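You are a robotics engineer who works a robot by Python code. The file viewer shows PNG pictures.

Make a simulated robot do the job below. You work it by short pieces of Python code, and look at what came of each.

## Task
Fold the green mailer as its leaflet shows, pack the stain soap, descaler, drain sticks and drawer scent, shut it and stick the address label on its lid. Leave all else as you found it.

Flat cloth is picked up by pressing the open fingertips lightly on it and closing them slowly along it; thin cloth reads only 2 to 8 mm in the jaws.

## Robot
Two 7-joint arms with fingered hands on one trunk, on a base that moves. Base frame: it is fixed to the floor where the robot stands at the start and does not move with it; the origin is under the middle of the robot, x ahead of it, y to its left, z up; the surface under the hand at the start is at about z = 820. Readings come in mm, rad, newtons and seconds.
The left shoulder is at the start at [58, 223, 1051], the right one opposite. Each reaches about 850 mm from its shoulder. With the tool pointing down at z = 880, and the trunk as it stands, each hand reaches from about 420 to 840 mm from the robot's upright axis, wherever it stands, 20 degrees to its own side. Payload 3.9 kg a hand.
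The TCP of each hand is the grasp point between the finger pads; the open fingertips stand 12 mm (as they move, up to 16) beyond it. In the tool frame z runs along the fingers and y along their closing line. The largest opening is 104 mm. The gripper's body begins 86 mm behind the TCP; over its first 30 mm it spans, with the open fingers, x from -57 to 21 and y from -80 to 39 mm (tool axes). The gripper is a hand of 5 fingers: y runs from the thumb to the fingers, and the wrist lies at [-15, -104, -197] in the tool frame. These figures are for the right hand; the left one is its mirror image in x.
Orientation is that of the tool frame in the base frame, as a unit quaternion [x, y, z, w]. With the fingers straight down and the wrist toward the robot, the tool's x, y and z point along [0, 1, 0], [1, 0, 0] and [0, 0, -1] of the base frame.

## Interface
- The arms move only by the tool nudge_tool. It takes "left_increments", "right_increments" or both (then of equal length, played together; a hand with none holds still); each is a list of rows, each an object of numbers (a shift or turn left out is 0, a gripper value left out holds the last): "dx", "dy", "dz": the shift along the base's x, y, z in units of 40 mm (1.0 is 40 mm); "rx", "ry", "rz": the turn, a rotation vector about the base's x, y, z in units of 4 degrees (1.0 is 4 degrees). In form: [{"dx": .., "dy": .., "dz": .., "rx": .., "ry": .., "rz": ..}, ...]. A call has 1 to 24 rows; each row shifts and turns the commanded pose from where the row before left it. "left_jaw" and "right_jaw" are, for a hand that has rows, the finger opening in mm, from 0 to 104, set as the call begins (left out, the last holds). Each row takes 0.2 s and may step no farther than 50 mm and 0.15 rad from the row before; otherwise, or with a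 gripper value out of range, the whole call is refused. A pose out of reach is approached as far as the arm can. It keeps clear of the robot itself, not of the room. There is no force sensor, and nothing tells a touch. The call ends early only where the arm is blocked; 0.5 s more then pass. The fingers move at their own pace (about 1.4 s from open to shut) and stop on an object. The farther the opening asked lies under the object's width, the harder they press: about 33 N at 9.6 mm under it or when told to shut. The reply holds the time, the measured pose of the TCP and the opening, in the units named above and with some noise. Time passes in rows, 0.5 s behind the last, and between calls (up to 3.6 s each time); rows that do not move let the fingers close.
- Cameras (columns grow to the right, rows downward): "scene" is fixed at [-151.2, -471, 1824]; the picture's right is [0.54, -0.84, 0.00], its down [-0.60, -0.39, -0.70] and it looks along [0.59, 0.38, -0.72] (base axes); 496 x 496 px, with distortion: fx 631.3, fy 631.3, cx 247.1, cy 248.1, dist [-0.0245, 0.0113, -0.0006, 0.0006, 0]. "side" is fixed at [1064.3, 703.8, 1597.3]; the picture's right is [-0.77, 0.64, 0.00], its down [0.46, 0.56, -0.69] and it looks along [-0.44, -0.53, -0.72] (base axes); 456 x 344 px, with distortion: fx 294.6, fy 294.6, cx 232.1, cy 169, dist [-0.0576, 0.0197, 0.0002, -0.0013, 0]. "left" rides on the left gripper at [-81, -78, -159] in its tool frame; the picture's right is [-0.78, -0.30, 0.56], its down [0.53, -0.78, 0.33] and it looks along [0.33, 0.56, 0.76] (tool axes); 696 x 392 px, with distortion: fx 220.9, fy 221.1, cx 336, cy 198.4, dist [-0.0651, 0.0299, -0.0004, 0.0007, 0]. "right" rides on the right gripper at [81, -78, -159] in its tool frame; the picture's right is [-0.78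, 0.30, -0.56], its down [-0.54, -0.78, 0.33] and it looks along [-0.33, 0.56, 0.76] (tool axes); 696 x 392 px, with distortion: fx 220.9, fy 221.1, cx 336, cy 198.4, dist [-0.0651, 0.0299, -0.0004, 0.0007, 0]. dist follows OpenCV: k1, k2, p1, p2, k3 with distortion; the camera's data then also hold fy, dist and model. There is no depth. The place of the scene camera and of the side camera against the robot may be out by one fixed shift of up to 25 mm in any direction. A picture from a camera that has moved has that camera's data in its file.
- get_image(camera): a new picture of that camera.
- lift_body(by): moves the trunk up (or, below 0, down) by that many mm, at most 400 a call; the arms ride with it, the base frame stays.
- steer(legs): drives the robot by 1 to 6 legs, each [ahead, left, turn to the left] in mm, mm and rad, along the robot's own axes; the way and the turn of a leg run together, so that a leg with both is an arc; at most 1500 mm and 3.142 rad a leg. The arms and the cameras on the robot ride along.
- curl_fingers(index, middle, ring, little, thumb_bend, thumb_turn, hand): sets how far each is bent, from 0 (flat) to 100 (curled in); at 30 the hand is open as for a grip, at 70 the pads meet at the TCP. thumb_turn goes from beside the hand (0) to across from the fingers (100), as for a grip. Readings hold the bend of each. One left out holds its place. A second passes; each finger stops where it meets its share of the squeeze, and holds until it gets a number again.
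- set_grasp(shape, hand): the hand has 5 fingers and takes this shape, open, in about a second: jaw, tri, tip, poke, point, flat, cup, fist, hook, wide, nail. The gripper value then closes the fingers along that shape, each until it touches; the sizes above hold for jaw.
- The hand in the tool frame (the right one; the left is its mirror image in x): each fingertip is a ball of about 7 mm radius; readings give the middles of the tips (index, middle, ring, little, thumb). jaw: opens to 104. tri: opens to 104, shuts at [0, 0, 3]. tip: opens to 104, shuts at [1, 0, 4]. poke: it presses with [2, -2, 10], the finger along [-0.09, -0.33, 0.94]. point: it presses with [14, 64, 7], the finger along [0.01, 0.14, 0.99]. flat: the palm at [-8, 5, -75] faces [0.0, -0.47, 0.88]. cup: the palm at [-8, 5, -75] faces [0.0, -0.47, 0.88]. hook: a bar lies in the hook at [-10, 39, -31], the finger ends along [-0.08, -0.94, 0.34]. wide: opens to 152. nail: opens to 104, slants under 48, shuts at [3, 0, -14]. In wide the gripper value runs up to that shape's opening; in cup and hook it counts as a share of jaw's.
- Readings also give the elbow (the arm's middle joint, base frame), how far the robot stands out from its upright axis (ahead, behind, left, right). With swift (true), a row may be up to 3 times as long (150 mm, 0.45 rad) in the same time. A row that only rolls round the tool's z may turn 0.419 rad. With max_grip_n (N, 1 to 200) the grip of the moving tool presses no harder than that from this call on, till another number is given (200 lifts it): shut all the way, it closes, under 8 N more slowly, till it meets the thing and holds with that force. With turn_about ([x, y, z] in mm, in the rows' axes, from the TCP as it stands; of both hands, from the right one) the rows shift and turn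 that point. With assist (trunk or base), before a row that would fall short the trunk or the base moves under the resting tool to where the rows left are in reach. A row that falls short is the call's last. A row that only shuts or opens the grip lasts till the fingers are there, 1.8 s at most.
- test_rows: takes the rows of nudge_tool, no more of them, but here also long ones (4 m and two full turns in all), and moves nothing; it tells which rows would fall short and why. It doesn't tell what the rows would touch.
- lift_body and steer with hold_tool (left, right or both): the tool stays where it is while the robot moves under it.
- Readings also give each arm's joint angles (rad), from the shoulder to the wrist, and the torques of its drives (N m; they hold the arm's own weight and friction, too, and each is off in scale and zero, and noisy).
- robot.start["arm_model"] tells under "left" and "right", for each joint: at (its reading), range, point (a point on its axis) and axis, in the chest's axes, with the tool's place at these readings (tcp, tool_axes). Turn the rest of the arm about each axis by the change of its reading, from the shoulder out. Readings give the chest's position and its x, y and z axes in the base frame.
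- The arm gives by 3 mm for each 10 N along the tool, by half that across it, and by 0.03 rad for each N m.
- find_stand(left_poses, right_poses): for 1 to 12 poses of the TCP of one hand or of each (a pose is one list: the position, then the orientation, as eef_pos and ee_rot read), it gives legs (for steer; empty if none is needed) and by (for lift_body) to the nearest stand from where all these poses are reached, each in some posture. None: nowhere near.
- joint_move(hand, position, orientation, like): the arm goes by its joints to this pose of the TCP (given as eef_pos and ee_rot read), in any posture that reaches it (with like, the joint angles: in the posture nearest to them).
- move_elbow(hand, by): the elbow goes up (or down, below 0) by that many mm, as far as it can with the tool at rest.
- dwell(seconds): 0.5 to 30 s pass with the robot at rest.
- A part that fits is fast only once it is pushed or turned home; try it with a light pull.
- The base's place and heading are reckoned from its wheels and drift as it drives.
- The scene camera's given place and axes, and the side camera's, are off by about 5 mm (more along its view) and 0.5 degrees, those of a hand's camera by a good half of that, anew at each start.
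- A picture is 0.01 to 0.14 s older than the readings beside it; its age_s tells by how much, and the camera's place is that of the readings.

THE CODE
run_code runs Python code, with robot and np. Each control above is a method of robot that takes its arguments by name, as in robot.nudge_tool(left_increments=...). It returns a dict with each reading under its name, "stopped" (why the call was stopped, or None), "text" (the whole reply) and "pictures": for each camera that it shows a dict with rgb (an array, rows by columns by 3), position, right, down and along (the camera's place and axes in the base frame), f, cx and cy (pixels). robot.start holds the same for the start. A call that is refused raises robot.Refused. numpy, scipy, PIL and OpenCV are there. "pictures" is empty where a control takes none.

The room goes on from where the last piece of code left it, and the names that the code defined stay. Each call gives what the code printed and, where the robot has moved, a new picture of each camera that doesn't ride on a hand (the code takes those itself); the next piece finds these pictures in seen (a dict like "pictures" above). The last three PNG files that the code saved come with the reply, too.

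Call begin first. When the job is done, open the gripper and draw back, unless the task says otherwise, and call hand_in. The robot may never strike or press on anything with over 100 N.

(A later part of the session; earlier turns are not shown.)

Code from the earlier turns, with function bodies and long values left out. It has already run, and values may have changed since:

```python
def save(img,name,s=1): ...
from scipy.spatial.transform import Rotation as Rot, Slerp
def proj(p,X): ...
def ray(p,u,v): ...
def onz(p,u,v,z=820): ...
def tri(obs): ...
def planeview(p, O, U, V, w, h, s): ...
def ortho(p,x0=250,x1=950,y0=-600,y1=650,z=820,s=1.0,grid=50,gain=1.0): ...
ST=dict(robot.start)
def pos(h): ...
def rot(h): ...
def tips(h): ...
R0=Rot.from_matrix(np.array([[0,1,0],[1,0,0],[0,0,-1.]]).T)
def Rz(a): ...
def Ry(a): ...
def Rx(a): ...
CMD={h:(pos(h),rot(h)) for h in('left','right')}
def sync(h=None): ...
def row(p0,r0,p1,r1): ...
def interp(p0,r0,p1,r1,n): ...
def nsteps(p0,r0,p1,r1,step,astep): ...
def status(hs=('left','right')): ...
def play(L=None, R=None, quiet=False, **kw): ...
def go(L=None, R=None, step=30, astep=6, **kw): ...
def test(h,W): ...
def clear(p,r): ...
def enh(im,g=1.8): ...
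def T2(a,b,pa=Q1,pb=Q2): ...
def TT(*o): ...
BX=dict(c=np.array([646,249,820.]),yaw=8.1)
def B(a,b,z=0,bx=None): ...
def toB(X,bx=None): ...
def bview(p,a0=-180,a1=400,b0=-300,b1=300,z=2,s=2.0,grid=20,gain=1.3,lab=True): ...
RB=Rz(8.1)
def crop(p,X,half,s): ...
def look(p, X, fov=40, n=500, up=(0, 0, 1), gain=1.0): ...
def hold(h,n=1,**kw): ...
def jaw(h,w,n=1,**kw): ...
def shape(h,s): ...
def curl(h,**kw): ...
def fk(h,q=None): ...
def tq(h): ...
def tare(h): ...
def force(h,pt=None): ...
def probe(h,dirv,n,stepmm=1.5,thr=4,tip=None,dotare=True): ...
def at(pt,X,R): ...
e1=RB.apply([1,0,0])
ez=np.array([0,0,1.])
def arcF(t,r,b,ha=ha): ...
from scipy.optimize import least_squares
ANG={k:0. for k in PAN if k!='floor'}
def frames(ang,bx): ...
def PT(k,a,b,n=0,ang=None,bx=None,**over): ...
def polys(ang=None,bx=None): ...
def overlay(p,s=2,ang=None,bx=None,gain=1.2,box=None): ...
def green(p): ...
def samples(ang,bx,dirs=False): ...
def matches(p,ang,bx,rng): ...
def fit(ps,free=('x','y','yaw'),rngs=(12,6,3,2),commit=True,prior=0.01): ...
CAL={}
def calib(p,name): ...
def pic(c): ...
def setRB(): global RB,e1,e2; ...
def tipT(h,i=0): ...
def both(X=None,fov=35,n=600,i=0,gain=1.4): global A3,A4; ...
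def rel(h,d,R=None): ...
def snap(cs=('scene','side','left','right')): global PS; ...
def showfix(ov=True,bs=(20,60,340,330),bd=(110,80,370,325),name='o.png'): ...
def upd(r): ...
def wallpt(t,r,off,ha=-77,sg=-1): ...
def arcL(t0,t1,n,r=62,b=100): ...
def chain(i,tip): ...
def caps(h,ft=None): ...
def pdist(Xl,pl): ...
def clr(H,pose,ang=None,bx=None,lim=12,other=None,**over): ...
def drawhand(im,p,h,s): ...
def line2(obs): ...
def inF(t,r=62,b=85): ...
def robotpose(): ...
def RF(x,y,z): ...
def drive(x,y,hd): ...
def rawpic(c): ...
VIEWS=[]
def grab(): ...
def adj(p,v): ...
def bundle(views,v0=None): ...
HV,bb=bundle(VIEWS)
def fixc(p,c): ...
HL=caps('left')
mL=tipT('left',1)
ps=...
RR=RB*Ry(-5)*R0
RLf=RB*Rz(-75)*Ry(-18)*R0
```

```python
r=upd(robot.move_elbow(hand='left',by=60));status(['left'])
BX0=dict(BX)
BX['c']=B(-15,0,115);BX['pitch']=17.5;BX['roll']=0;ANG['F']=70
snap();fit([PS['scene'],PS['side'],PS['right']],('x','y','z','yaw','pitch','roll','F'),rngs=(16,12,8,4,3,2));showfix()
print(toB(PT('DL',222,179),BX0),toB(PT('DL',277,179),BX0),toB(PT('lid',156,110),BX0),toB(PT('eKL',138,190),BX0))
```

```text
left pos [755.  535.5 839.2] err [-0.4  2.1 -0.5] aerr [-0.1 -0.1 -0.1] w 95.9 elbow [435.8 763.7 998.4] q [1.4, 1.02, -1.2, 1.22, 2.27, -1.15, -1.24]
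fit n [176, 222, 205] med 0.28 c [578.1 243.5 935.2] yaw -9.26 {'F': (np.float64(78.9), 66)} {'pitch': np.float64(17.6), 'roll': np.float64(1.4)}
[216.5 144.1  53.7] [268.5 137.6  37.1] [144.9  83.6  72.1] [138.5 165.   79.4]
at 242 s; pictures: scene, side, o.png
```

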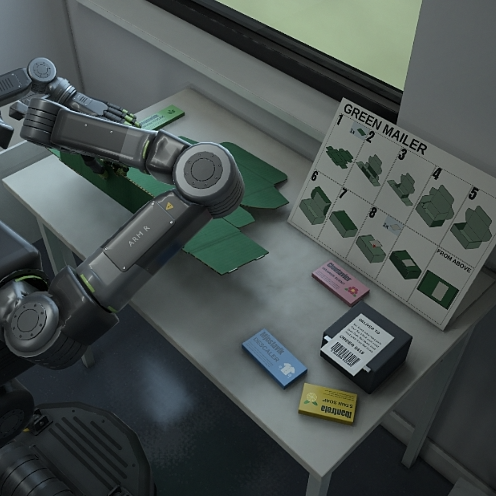

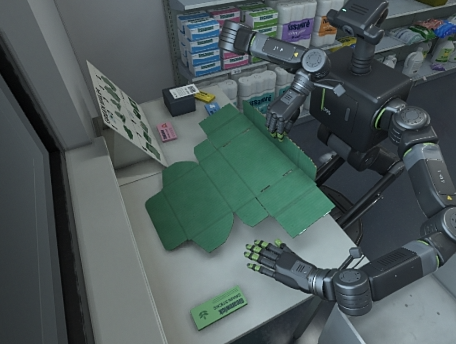

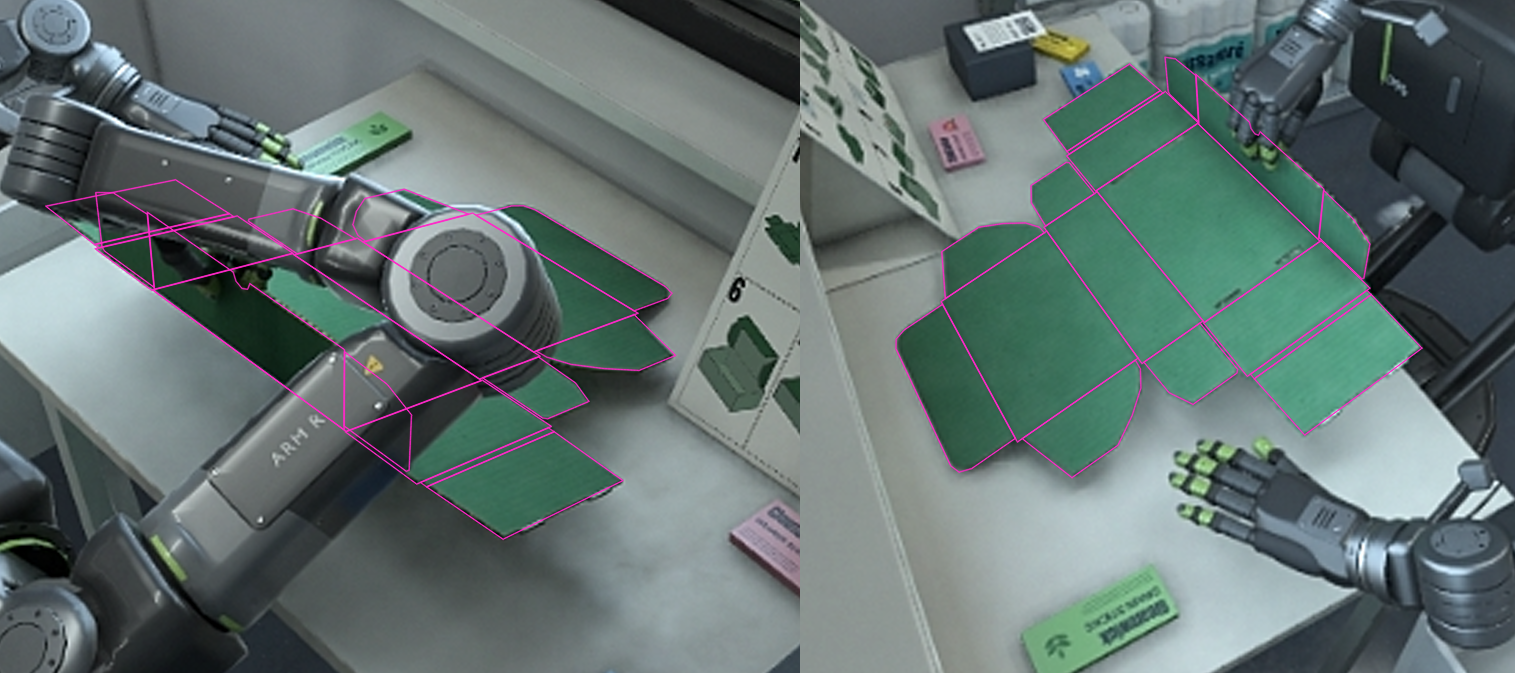

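```python
go(R=(CMD['right'][0]-e1*8,Rz(6)*CMD['right'][1]),astep=1)
BX['yaw']+=5;BX['c']=BX['c']+[-8,8,0]
snap();fit([PS['scene'],PS['side'],PS['right']],('x','y','z','yaw','pitch','roll','F'),rngs=(16,12,8,4,3,2))
RLf=RB*Rz(-80)*Ry(-20)*R0
W=[at(mL,B(185,170,40,BX0),RB*Rz(-77)*Ry(-18)*R0),at(mL,B(185,150,14,BX0),RLf),at(mL,B(195,100,13,BX0),RLf),at(mL,B(200,65,13,BX0),RLf)]
for w in W: print(clr(HL,w,lim=15))
print(test('left',W)['text'])
```

```text
right pos [ 512.1  288.7 1020.6] err [-0.7  0.9  0.6] aerr [ 0.1  0.4 -0.1] w 0.1 elbow [ 433.4  -31.6 1188. ] q [2.16, 0.29, -1.36, 2.15, 1.36, -1.69, 1.65]
fit n [185, 226, 195] med 0.26 c [570.9 243.  936.3] yaw -8.48 {'F': (np.float64(78.7), 71)} {'pitch': np.float64(18.1), 'roll': np.float64(0.2)}
{}
{'table': (7, 'mi2')}
{'DL': (9, 'li1'), 'table': (6, 'mi2')}
{'IL': (-10, 'cam'), 'DL': (-3, 'li0'), 'table': (6, 'mi2')}
every row is in reach
left fingertips at the last pose, as now bent (base frame): [[773.0, 316.0, 834.0], [797.0, 308.0, 833.0], [817.0, 320.0, 835.0], [836.0, 348.0, 839.0], [738.0, 356.0, 843.0]]
at 243 s; pictures: scene, side
```

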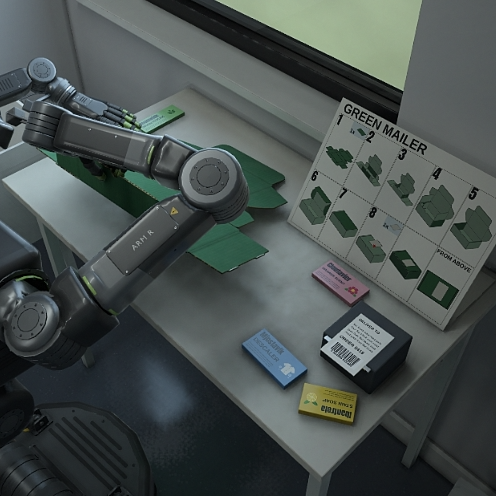

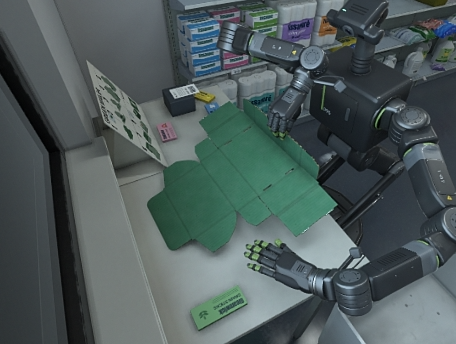

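```python
BX0=dict(c=np.array([570,243,820.]),yaw=-8.5);RB=Rz(-8.5);e1=RB.apply([1,0,0]);e2=RB.apply([0,1,0])
for a,b,yw in[(205,85,-80),(205,85,-86),(215,80,-80),(215,80,-86),(225,80,-75)]:
    w=at(mL,B(a,b,13,BX0),RB*Rz(yw)*Ry(-20)*R0)
    print(a,b,yw,clr(HL,w,lim=25),'|',clr(HL,w,bx=dict(BX0,c=BX0['c']+[0,0,60]),lim=25).get('IL'),test('left',[W[0],w])['text'].split('\n')[0][:150])
for q in[(862,487),(875,535),(1000,465)]: print(toB([*q,820],BX0))
```

```text
205 85 -80 {'lid': (15, 'ri1'), 'eKL': (24, 'palm0'), 'IL': (-8, 'cam'), 'DL': (-5, 'palm2'), 'table': (6, 'mi2')} | (1, 'cam') every row is in reach
205 85 -86 {'lid': (13, 'li2'), 'IL': (13, 'cam'), 'DL': (-9, 'palm2'), 'table': (6, 'mi2')} | (17, 'cam') every row is in reach
215 80 -80 {'lid': (11, 'li2'), 'IL': (-6, 'cam'), 'DL': (-12, 'palm2'), 'table': (6, 'mi2')} | (3, 'cam') every row is in reach
215 80 -86 {'lid': (7, 'li2'), 'IL': (19, 'cam'), 'DL': (-14, 'palm2'), 'table': (6, 'mi2')} | (22, 'cam') every row is in reach
225 80 -75 {'lid': (9, 'ri1'), 'IL': (-17, 'cam'), 'DL': (-13, 'palm2'), 'table': (6, 'mi2')} | (0, 'cam') every row is in reach
[252.7 284.5   0. ]
[258.5 333.9   0. ]
[392.5 283.1   0. ]
at 243 s; pictures: scene, side
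```

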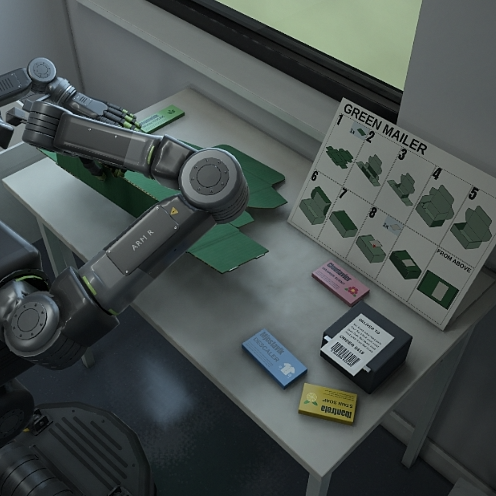

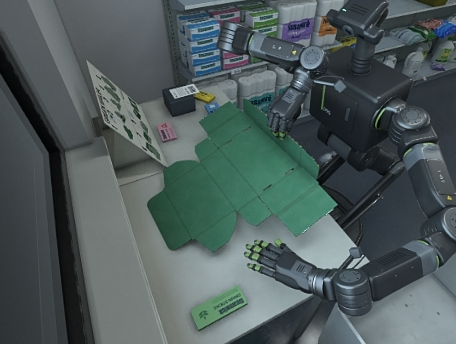

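```python
RLf=RB*Rz(-87)*Ry(-21)*R0
go(L=at(mL,B(190,205,45,BX0),RB*Rz(-83)*Ry(-17)*R0),step=12)
go(L=at(mL,B(195,170,14,BX0),RLf),step=12)
go(L=[at(mL,B(200,125,13,BX0),RLf),at(mL,B(208,82,13,BX0),RLf)],step=8)
p0,r0=CMD['right'];print(toB(p0,BX0))
go(R=(np.array([p0[0]-4,p0[1],884]),Rz(-6)*r0),step=10,astep=1)
BX.update(BX0);BX['pitch']=-2;BX['roll']=2;ANG.update(F=85,K=10,DL=15)
snap();fit([PS['scene'],PS['side'],PS['right']],('x','y','z','yaw','pitch','roll','F','K','DL'),rngs=(16,12,8,4,3,2));showfix();save(overlay(PS['left']),'l.png')
```

```text
left pos [779.2 513.2 815.1] err [-0.2 -1.1 -1.3] aerr [-0.2  0.1 -0.3] w 95.9 elbow [492. 695. 989.] q [1.45, 0.74, -1.2, 0.77, 2.25, -1.46, -1.53]
left pos [785.7 473.6 778.4] err [ 0.1 -2.1 -0.4] aerr [-0.1  0.3 -0. ] w 95.9 elbow [511.9 642.7 968.7] q [1.41, 0.58, -1.17, 0.55, 2.26, -1.52, -1.68]
left pos [785.3 386.  775.8] err [-0.2 -0.8 -2. ] aerr [-0.1  0.3 -0. ] w 95.9 elbow [524.  621.6 963.7] q [1.4, 0.49, -1.21, 0.68, 2.26, -1.35, -1.55]
[-63.1  35.8 200. ]
right pos [507.7 287.3 883.7] err [-1.1 -0.5 -0.3] aerr [ 0.1 -0.   0.1] w 0.1 elbow [ 463.7  -13.8 1117.1] q [1.95, 0.21, -1.66, 2.29, 1.02, -1.69, 1.97]
fit n [224, 245, 236] med 0.35 c [582.1 244.9 834.9] yaw -7.03 {'F': (np.float64(93.2), 69), 'K': (np.float64(1.7), 0), 'DL': (np.float64(1.2), 72)} {'pitch': np.float64(-7.8), 'roll': np.float64(1.4)}
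at 253 s; pictures: scene, side, o.png, l.png
```

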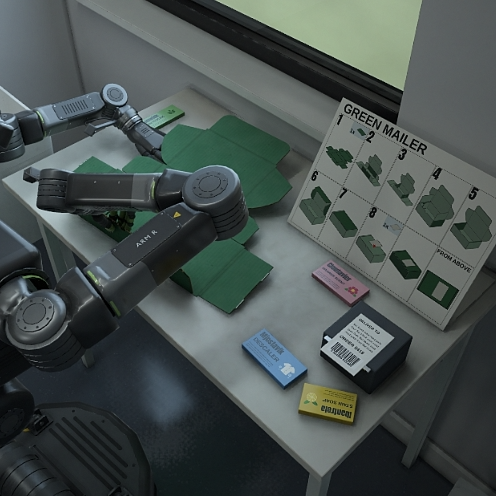

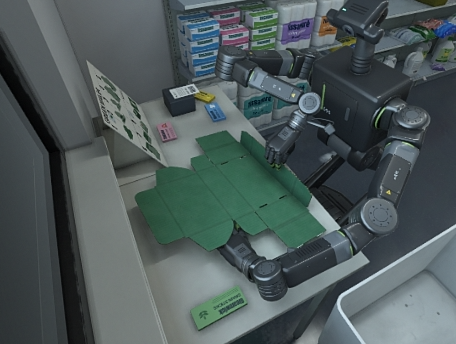

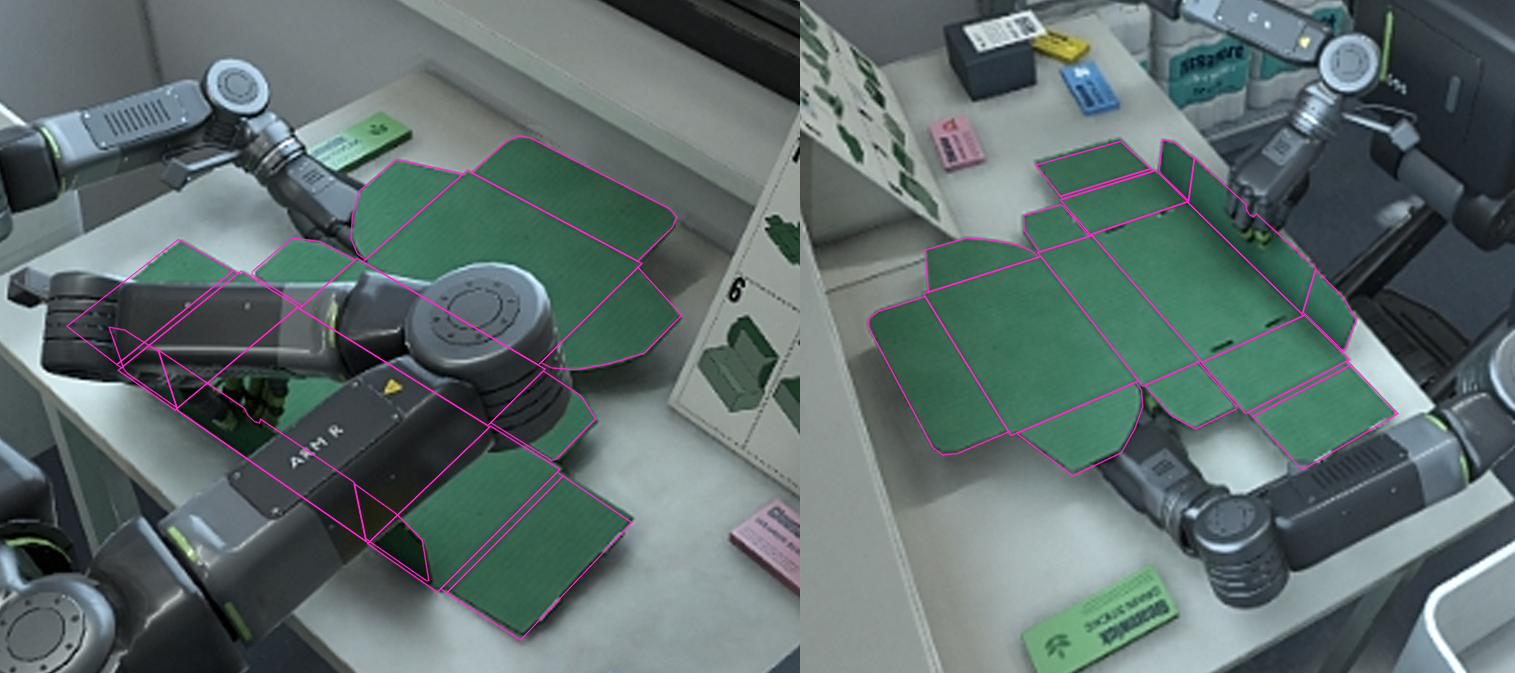

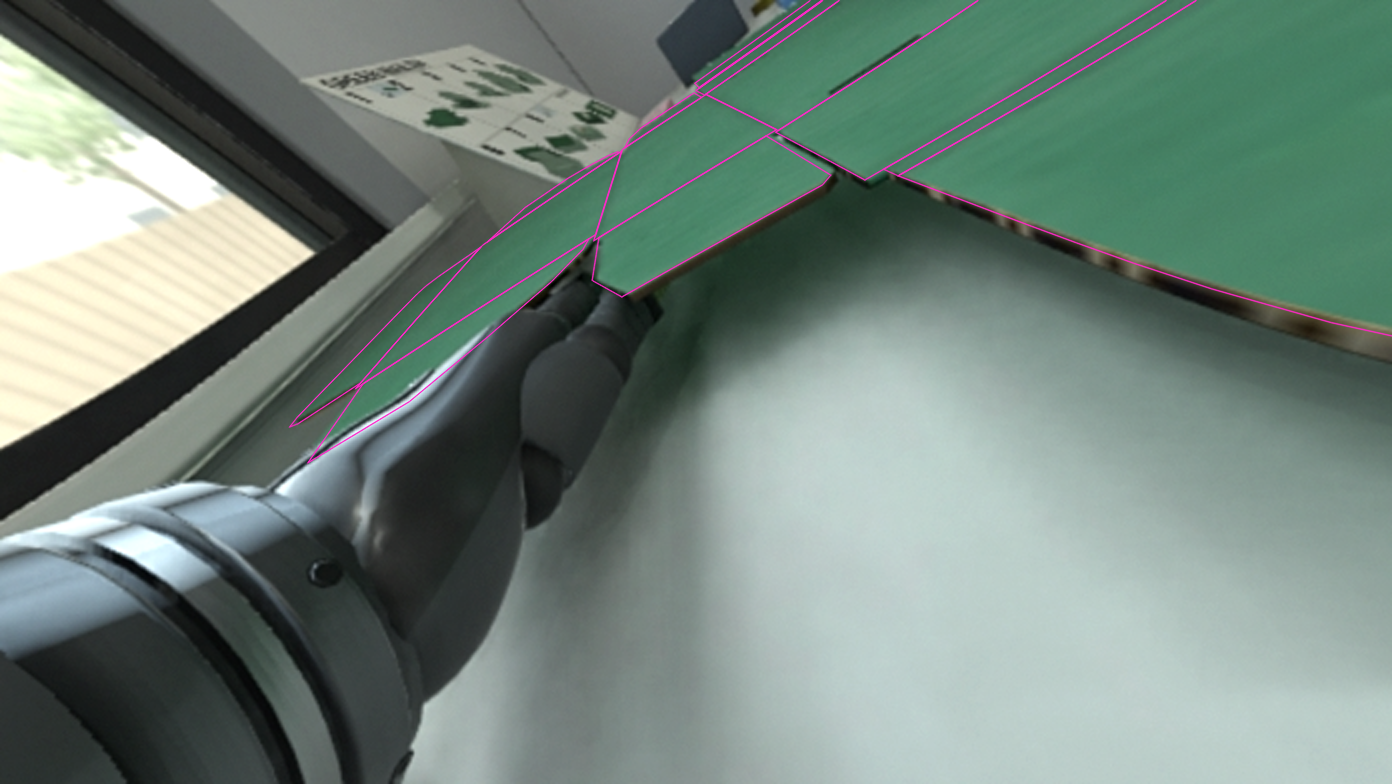

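```python
jaw('right',104,2,max_grip_n=200);HR=caps('right')
BX0=dict(c=np.array([583,245,820.]),yaw=-7.0);RB=Rz(-7);e1=RB.apply([1,0,0]);e2=RB.apply([0,1,0])
RR=RB*Rz(28)*R0
print(clr(HR,(B(-2,15,13,BX0),RR),bx=BX0,F=85,K=10),clr(HR,(B(-2,15,13,BX0),RR),bx=BX0,F=85,K=116,lid=12))
go(R=[rel('right',ez*45),(B(-2,15,105,BX0),RR)],step=15)
go(R=(B(-2,15,35,BX0),RR),step=10);tare('right')
go(R=(B(-2,15,5,BX0),RR),step=5);print(force('right'))
BX.clear();BX.update(BX0);ANG.update(F=85,K=20,DL=5,lid=0)
snap();fit([PS['scene'],PS['side'],PS['right']],('x','y','yaw','F','K','lid','DL'),rngs=(16,12,8,4,3,2));showfix();save(overlay(PS['left']),'l.png')
```

```text
{'floor': (-1, 'mi2'), 'K': (8, 'ri2'), 'table': (2, 'mi2')} {'floor': (-1, 'mi2'), 'K': (-9, 'ri1'), 'lid': (-16, 'flange'), 'tuck': (-31, 'wrist'), 'table': (2, 'mi2')}
right pos [578.5 260.4 927.5] err [-4.3  0.3  2.5] aerr [0.  0.3 0.2] w 95.9 elbow [ 432.1  -90.8 1120.6] q [1.96, 0.47, -1.56, 2.06, 1.22, -1.29, 1.17]
right pos [580.1 259.9 855.5] err [-2.7 -0.2  0.5] aerr [0.1 0.1 0. ] w 95.8 elbow [ 438.7  -91.6 1075.7] q [1.82, 0.47, -1.65, 2.09, 1.01, -1.24, 1.23]
right pos [584.2 261.1 833.7] err [1.4 1.  8.7] aerr [ 0.2 -1.3 -0.2] w 95.8 elbow [ 435.1  -91.2 1056.6] q [1.76, 0.46, -1.68, 2.09, 0.9, -1.22, 1.27]
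[ 1.3 -2.3 14.7]
fit n [179, 208, 161] med 0.42 c [581.1 240.7 820. ] yaw -7.57 {'F': (np.float64(91.8), 69), 'K': (np.float64(20.7), 0), 'lid': (np.float64(2.5), 3), 'DL': (np.float64(8.5), 60)} {}
at 266 s; pictures: scene, side, o.png, l.png
```

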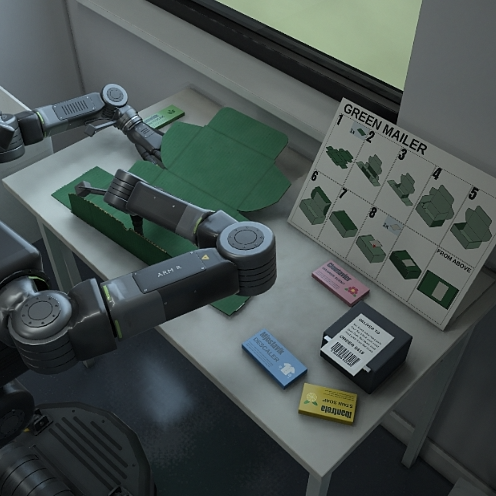

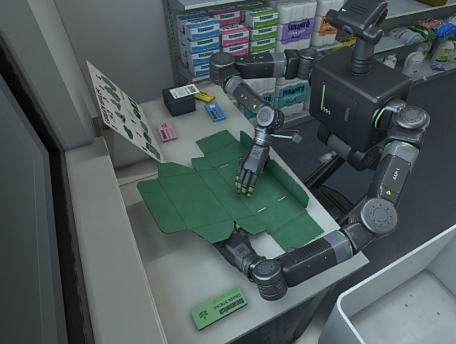

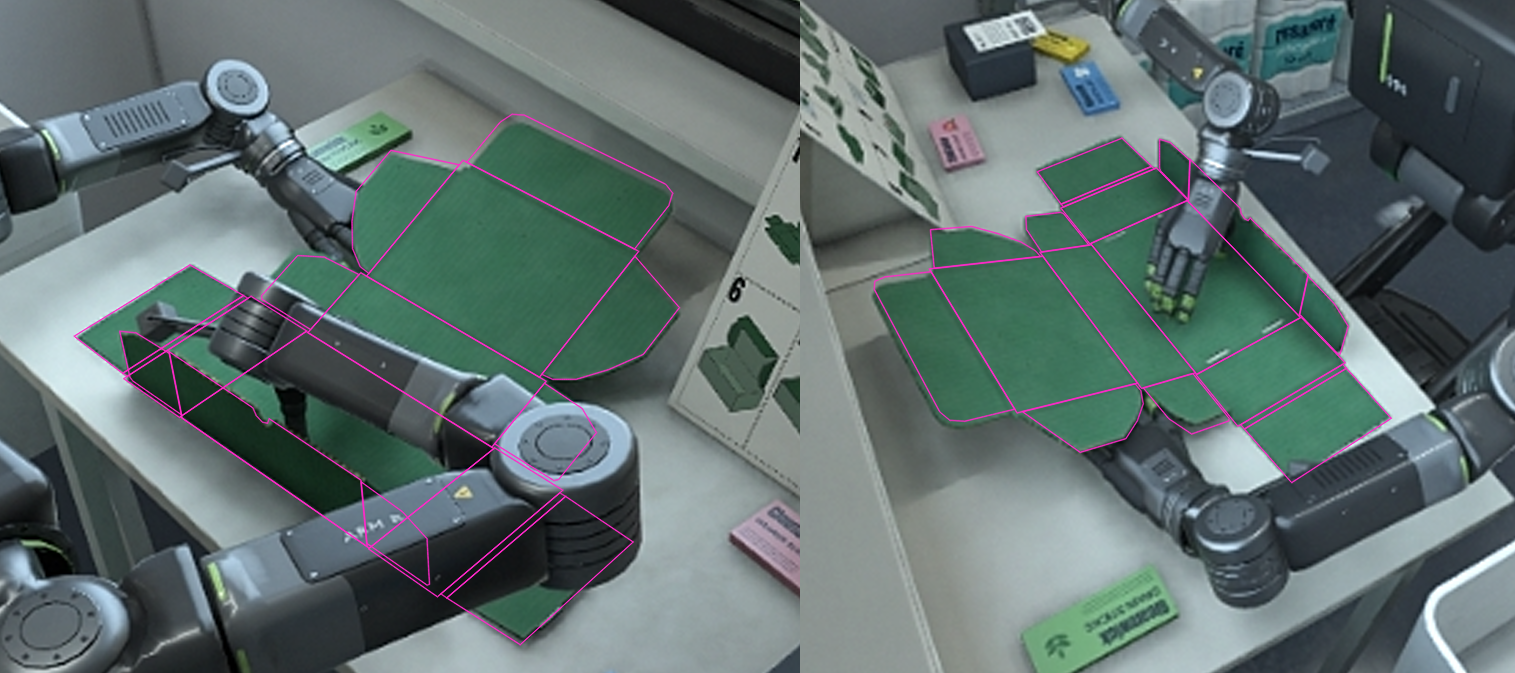

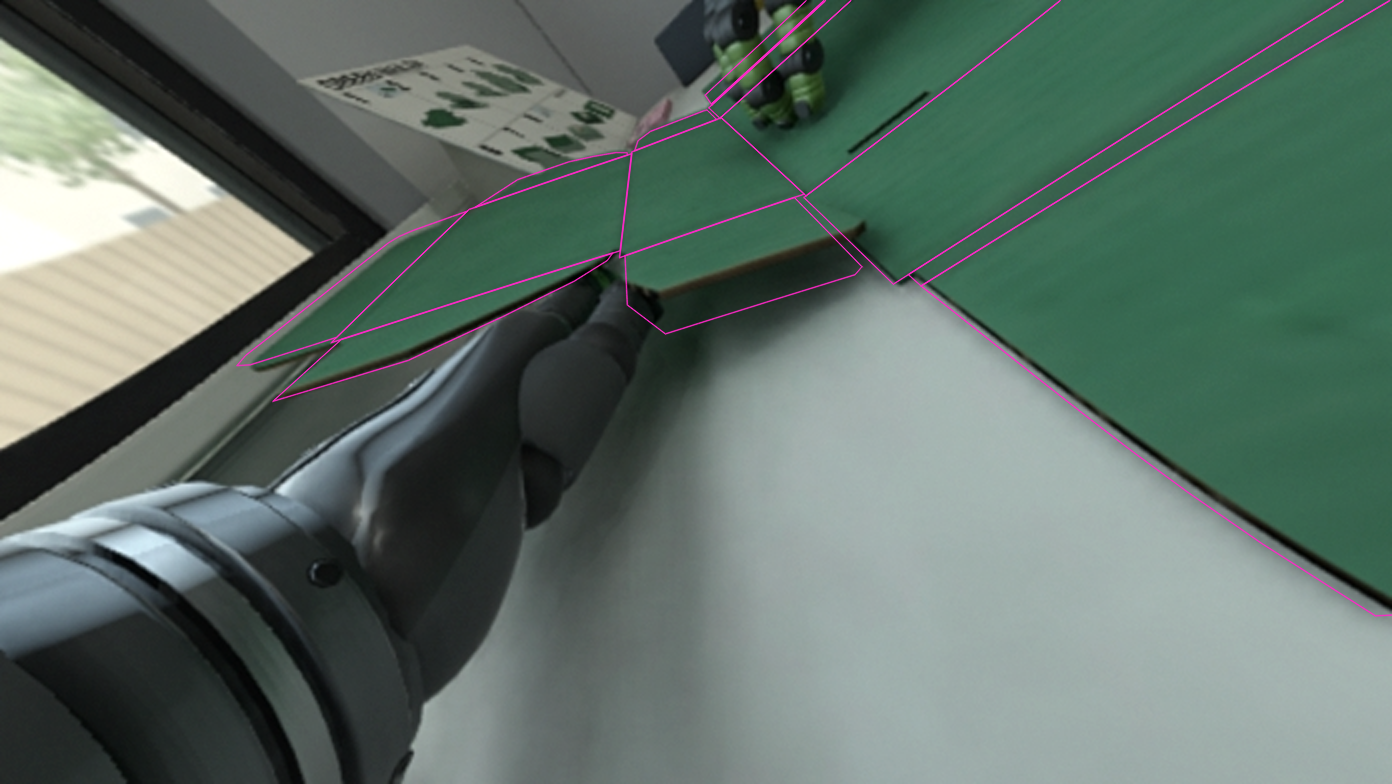

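```python
setRB();HL=caps('left');tL=tipT('left',4);print(toB(tips('left')))
def kpt(t,r,off,b):
    a,z=wallpt(t,r,off,77,1);return B(a,b,z)
KP=[(25,85,112,-88,-23),(35,95,100,-90,-27),(45,105,92,-92,-28),(60,112,90,-93,-27),(75,112,90,-93,-22),(90,112,90,-92,-15),(105,110,90,-90,-10),(118,108,90,-88,-5)]
def kpose(t):
    k=[np.interp(t,[q[0] for q in KP],[q[i] for q in KP]) for i in range(1,5)]
    return at(tL,kpt(t,k[0],9,k[1]),RB*Rz(k[2])*Ry(k[3])*R0)
for q in KP: print(q[0],clr(HL,kpose(q[0]),K=q[0],lid=0,DL=0,lim=10,other=(caps('right'),CMD['right'])))
print(test('left',[kpose(q[0]) for q in KP])['text'])
```

```text
[[173.9  88.8  11.7]
 [196.8  78.7  10.4]
 [218.3  87.4  12.6]
 [240.4 112.6  16.1]
 [144.3 132.6  18.1]]
25 {'K': (2, 'th2'), 'lid': (0, 'ix0'), 'eKL': (5, 'th2'), 'DL': (-12, 'palm0')}
35 {'K': (10, 'th2'), 'lid': (0, 'th2'), 'DL': (-3, 'palm0')}
45 {'lid': (0, 'th2'), 'DL': (3, 'th1')}
60 {'lid': (0, 'th2'), 'DL': (4, 'th1')}
75 {'lid': (0, 'th2'), 'DL': (5, 'th1')}
90 {'lid': (0, 'th2'), 'DL': (6, 'th1')}
105 {'lid': (0, 'th2'), 'DL': (7, 'th1')}
118 {'lid': (0, 'th2'), 'DL': (8, 'th1'), 'hand': (15, 'ix2', 'mi0')}
every row is in reach
left fingertips at the last pose, as now bent (base frame): [[651.0, 282.0, 902.0], [672.0, 269.0, 898.0], [694.0, 275.0, 902.0], [719.0, 296.0, 912.0], [627.0, 325.0, 922.0]]
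at 268 s; pictures: scene, side
```

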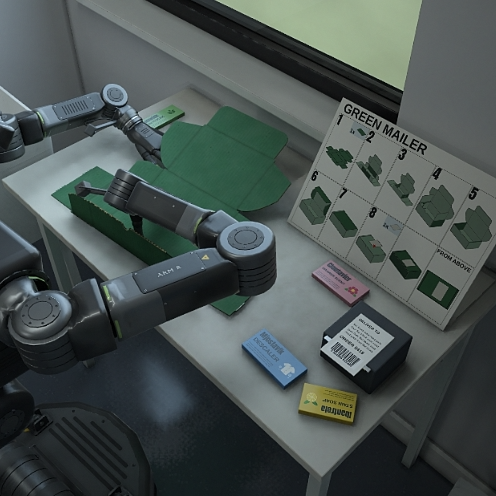

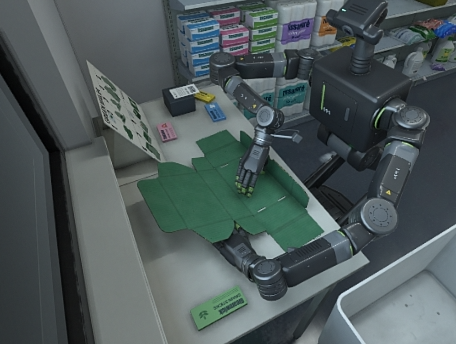

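```python
go(L=kpose(25),step=5,quiet=True);tare('left')
play(L=[kpose(t) for t in np.linspace(25,55,11)[1:]]);print(force('left'))
play(L=[kpose(t) for t in np.linspace(55,85,9)[1:]]);print(force('left'))
ANG.update(K=82,lid=3,DL=3)
snap();fit(list(PS.values()),('x','y','yaw','F','K','lid','DL','eKL','tuck'),rngs=(16,12,8,4,3,2));showfix(bs=(20,30,340,300),bd=(110,50,370,295));save(overlay(PS['right']),'r.png')
```

```text
left pos [783.  332.  832.8] err [-0.8 -0.  -6.9] aerr [ 0.1 -1.4 -0.6] w 0.0 elbow [533.9 587.8 978.2] q [1.47, 0.4, -1.17, 0.62, 2.31, -1.42, -1.56]
[ -2.4  -0.1 -11.1]
left pos [735.3 355.4 858.1] err [  0.9   6.  -13.7] aerr [ 0.8 -1.6 -0.5] w 0.0 elbow [513.3 658.9 999.2] q [1.53, 0.64, -1.27, 1.14, 2.2, -1.27, -1.26]
[  4.9   7.1 -20.4]
fit n [177, 140, 45, 76] med 0.7 c [581.4 231.2 820. ] yaw -13.77 {'F': (np.float64(81.6), 66), 'K': (np.float64(90.7), 19), 'lid': (np.float64(1.5), 1), 'DL': (np.float64(4.0), 22), 'eKL': (np.float64(7.1), 22), 'tuck': (np.float64(3.4), 54)} {}
at 278 s; pictures: scene, side, o.png, r.png
```

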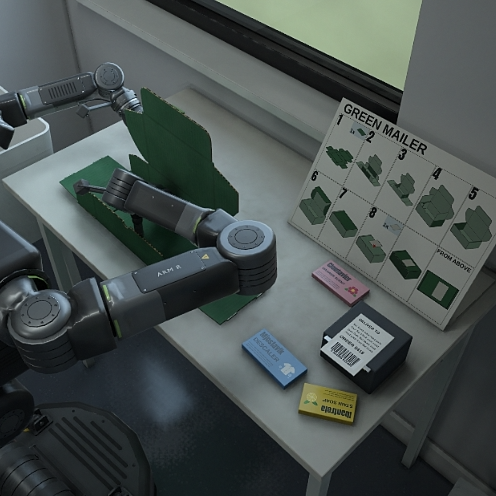

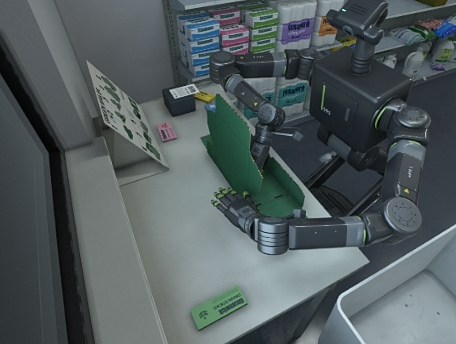

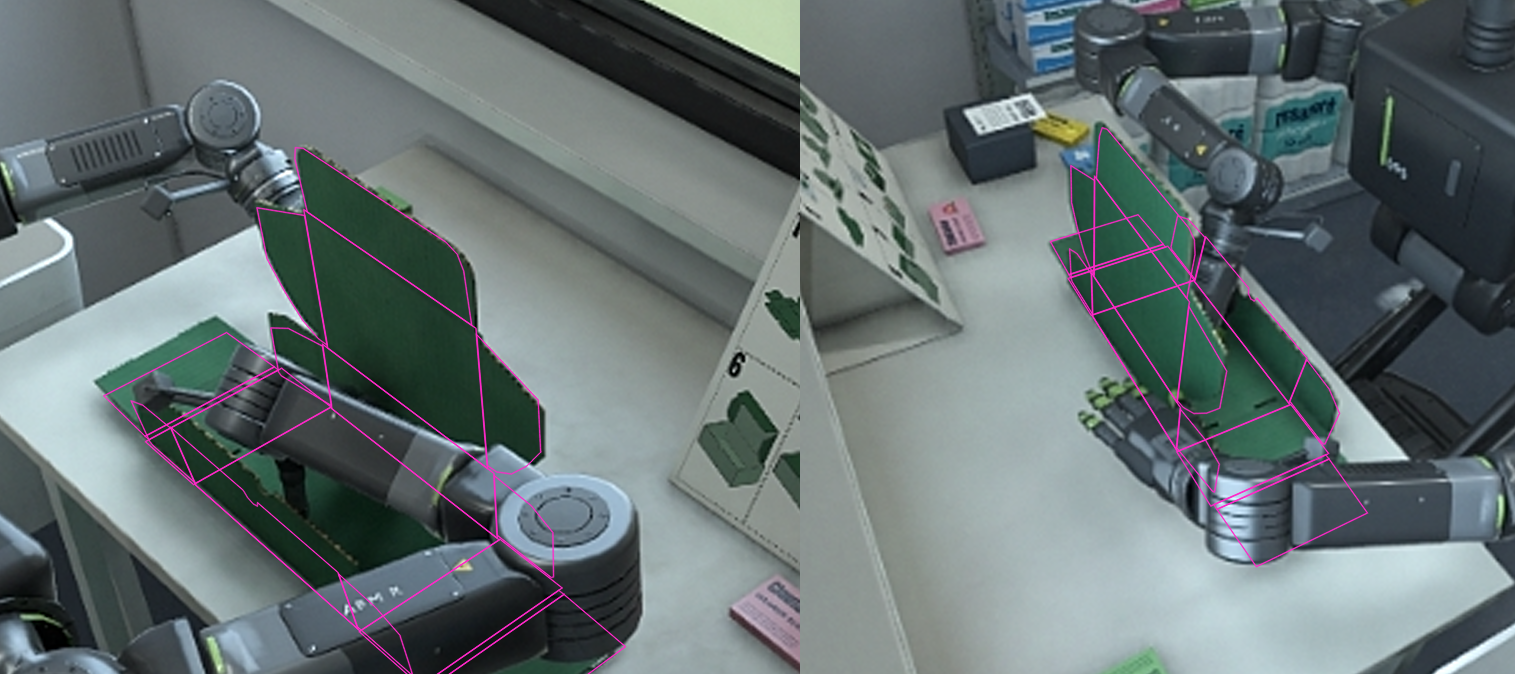

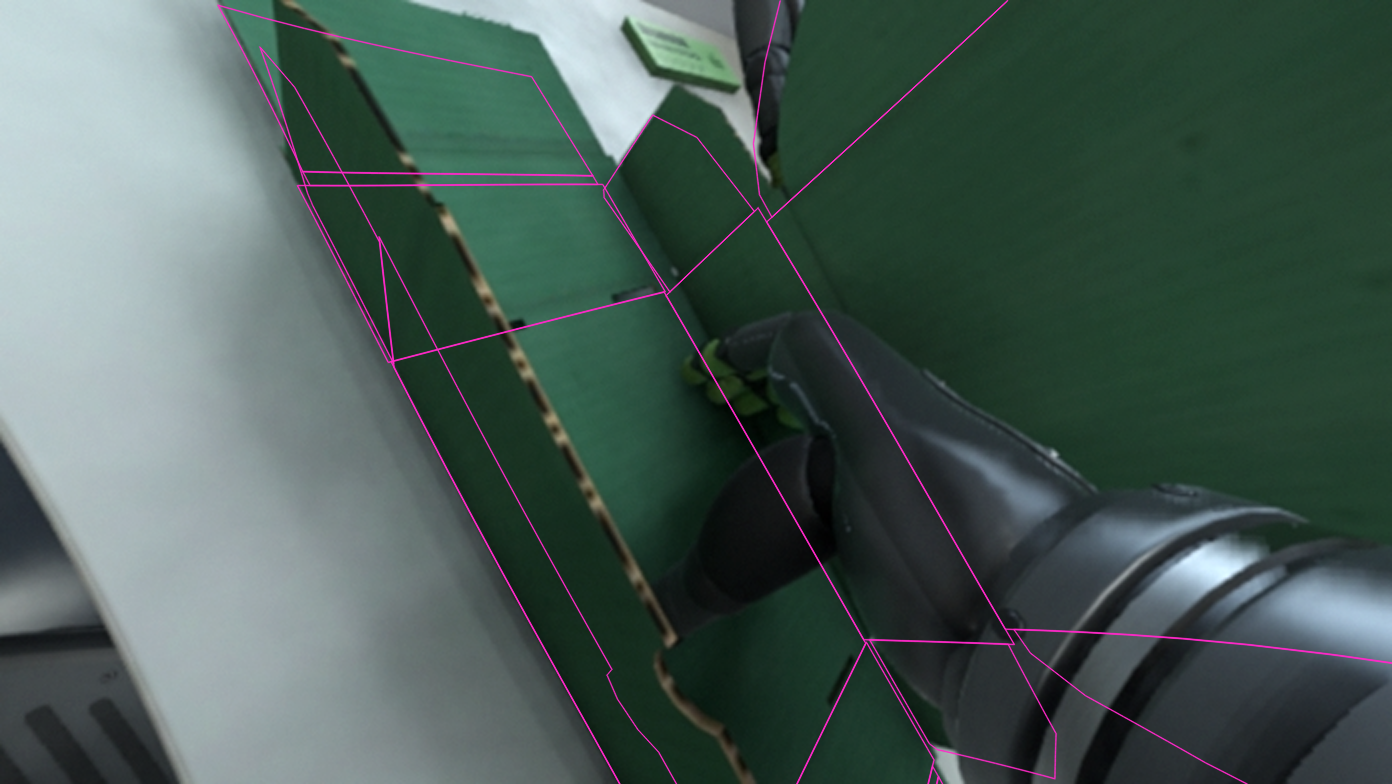

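```python
print(ST['left_bend'],ST['left_fingertips'],tL);print(toB(tips('left')));print(force('right'),toB(tips('right')))
fit([PS['scene'],PS['side'],PS['right']],('x','y','z','roll','pitch','yaw','F','K','lid','DL','eKL','tuck'),rngs=(16,12,8,4,3,2))
save(enh(PS['left']['rgb'],1.5),'l.png',2);save(np.hstack([look(PS['side'],tips('left')[4],20,700,gain=1.5),look(PS['right'],tips('left')[4],50,700,gain=1.8)]),'h.png');save(overlay(PS['right']),'r.png')
```

```text
[0.0, 0.0, 0.0, 0.0, 70.0, 5.0] [[-12.1, 94.2, -21.8], [10.3, 105.1, -19.0], [32.1, 98.5, -23.9], [55.1, 76.9, -35.9], [-44.1, 52.9, -44.4]] [-40.3  55.8 -46. ]
[[111.6  72.4  85.1]
 [134.6  62.4  86. ]
 [155.8  71.4  89.4]
 [177.2  96.8  95.4]
 [ 76.7 116.4  94.5]]
[-2.  -7.3 35.6] [[ 42.2  66.8  22.6]
 [ 51.9  52.7  21.5]
 [ 62.8  39.6  25.5]
 [ 63.4  24.9  43.2]
 [-50.9  -2.5  18.6]]
fit n [186, 146, 105] med 0.27 c [580.9 233.9 824.9] yaw -13.04 {'F': (np.float64(89.5), 66), 'K': (np.float64(89.3), 19), 'lid': (np.float64(3.1), 3), 'DL': (np.float64(6.3), 25), 'eKL': (np.float64(3.4), 23), 'tuck': (np.float64(0.1), 61)} {'pitch': np.float64(-1.2), 'roll': np.float64(3.7)}
at 278 s; pictures: l.png, h.png, r.png
```

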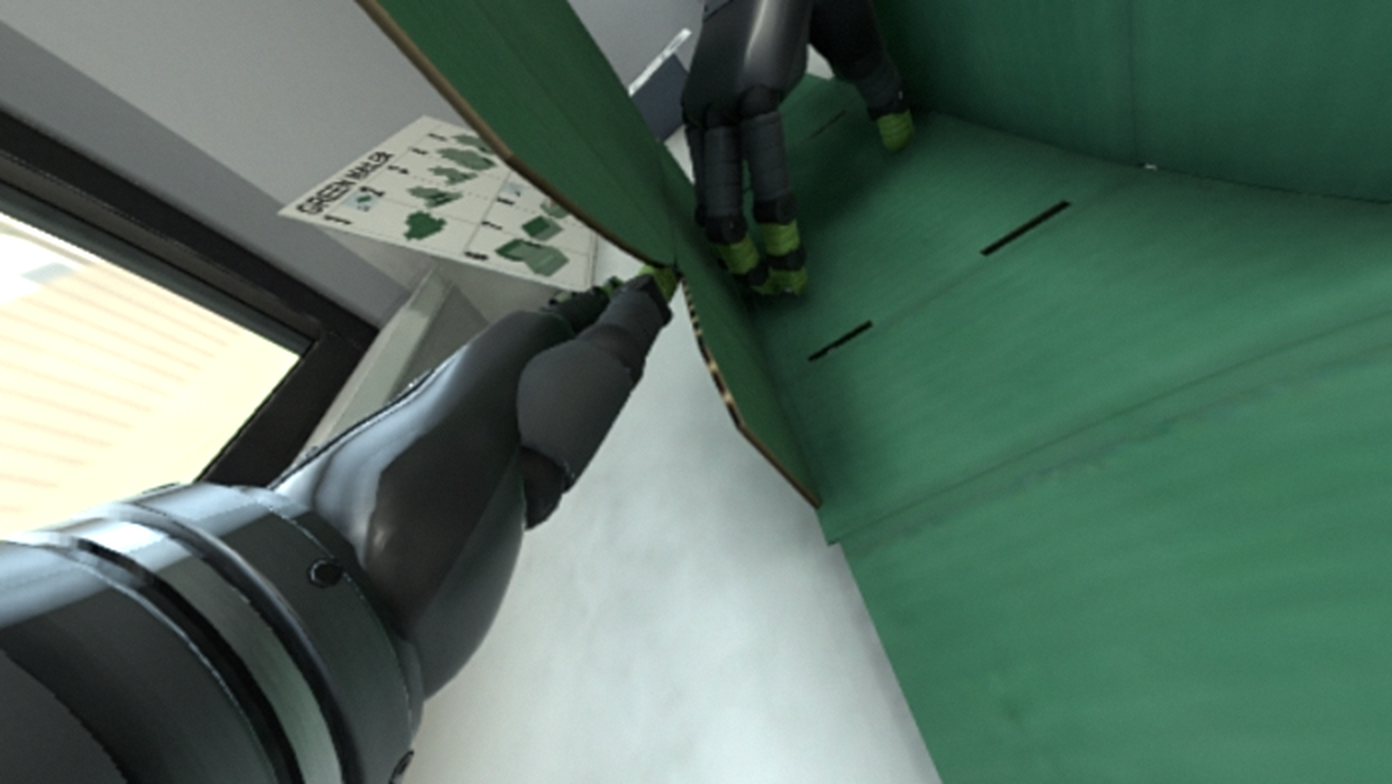

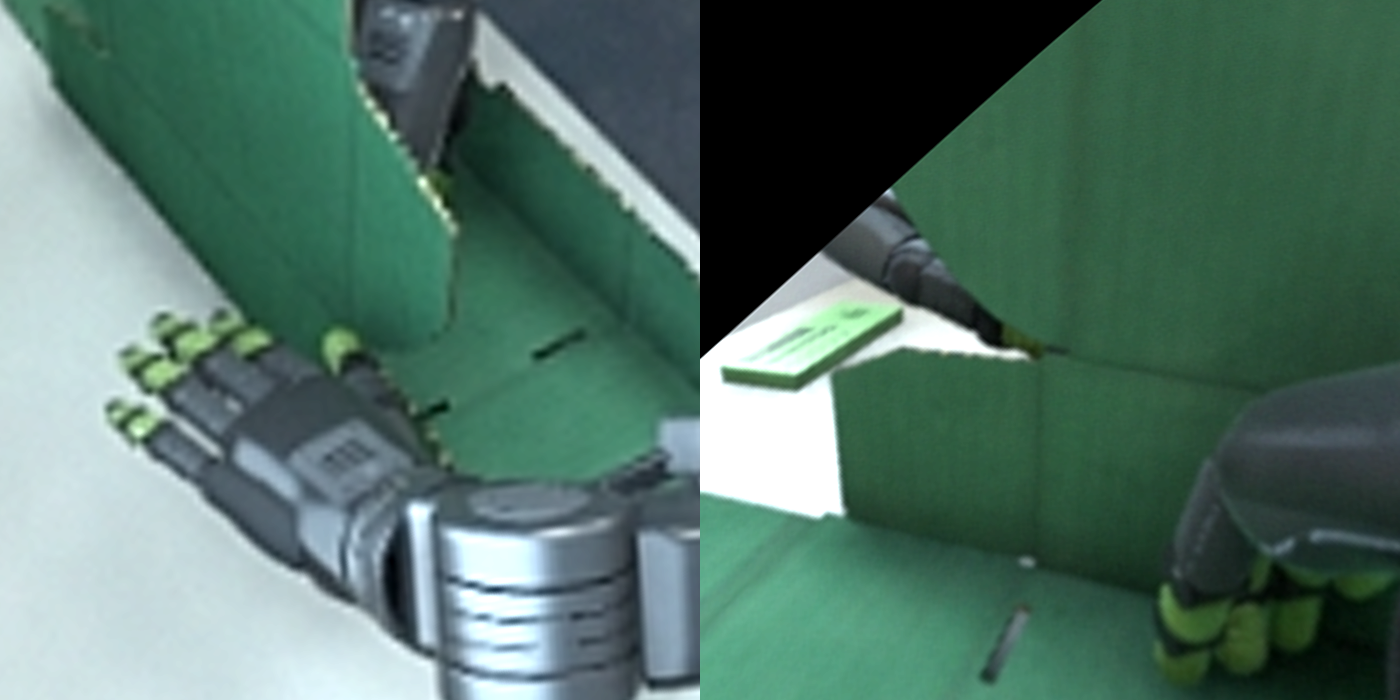

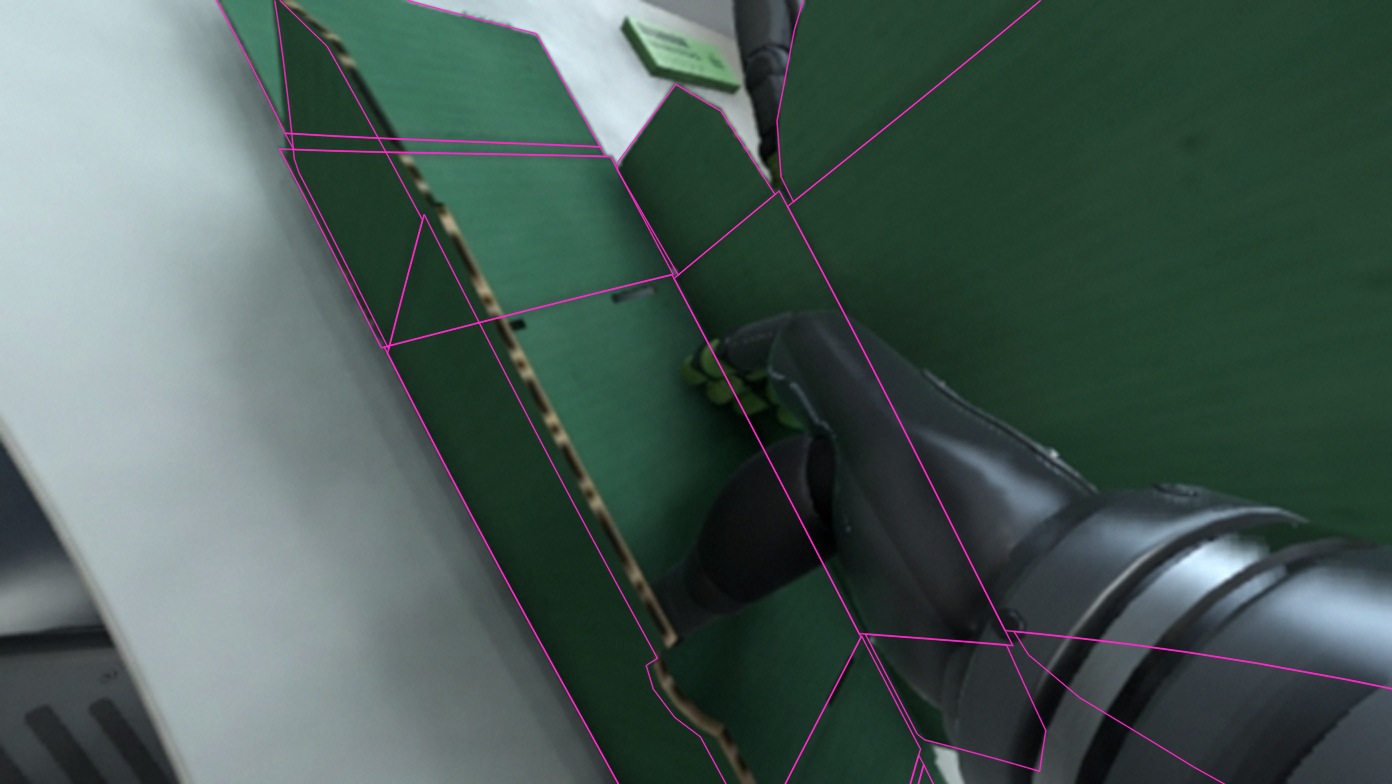

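```python
setRB()
go(L=rel('left',-ez*26+e2*8),step=4);print(force('left'),force('right'),toB(tips('left')[4]))
go(L=rel('left',e2*14+e1*12-ez*1),step=4);print(force('left'),toB(tips('left')[4]))
go(L=rel('left',e1*35),step=5);print(force('left'),force('right'),toB(tips('left')[4]))
BX['c'][2]=820;BX['roll']=0;BX['pitch']=0;ANG['K']=68
snap();fit(list(PS.values()),('x','y','yaw','F','K','lid','DL','eKL','tuck'),rngs=(16,12,8,4,3,2));showfix(bs=(20,30,340,300),bd=(110,50,370,295));save(overlay(PS['left']),'l.png')
```

```text
left pos [735.8 358.7 846.1] err [-0.4  1.6  0.3] aerr [0.3 0.1 0. ] w 95.9 elbow [515.6 660.  991.3] q [1.49, 0.63, -1.26, 1.1, 2.21, -1.28, -1.27]
[-3.2 -3.6  1.7] [-3.   1.9 15. ] [ 90.4 113.8  82.1]
left pos [749.9 366.  844.8] err [-1.2 -2.1  0. ] aerr [ 0.4 -0.   0. ] w 95.9 elbow [514.8 648.1 998.2] q [1.52, 0.6, -1.28, 1.0, 2.24, -1.32, -1.33]
[-2.9 -4.7  0.9] [102.7 121.7  82. ]
left pos [784.5 360.3 844.6] err [-0.6  0.1 -0.2] aerr [ 0.2 -0.   0. ] w 95.9 elbow [ 536.2  604.  1001.8] q [1.55, 0.45, -1.26, 0.7, 2.22, -1.43, -1.44]
[-2.6 -4.3  1.6] [ 2.9  2.1 15.6] [132.3 127.1  81.5]
fit n [204, 178, 93, 113] med 0.62 c [581.  228.5 820. ] yaw -11.33 {'F': (np.float64(92.7), 68), 'K': (np.float64(60.9), 3), 'lid': (np.float64(1.7), 36), 'DL': (np.float64(18.5), 30), 'eKL': (np.float64(3.0), 52), 'tuck': (np.float64(-0.0), 74)} {'pitch': 0, 'roll': 0}
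at 287 s; pictures: scene, side, o.png, l.png
```

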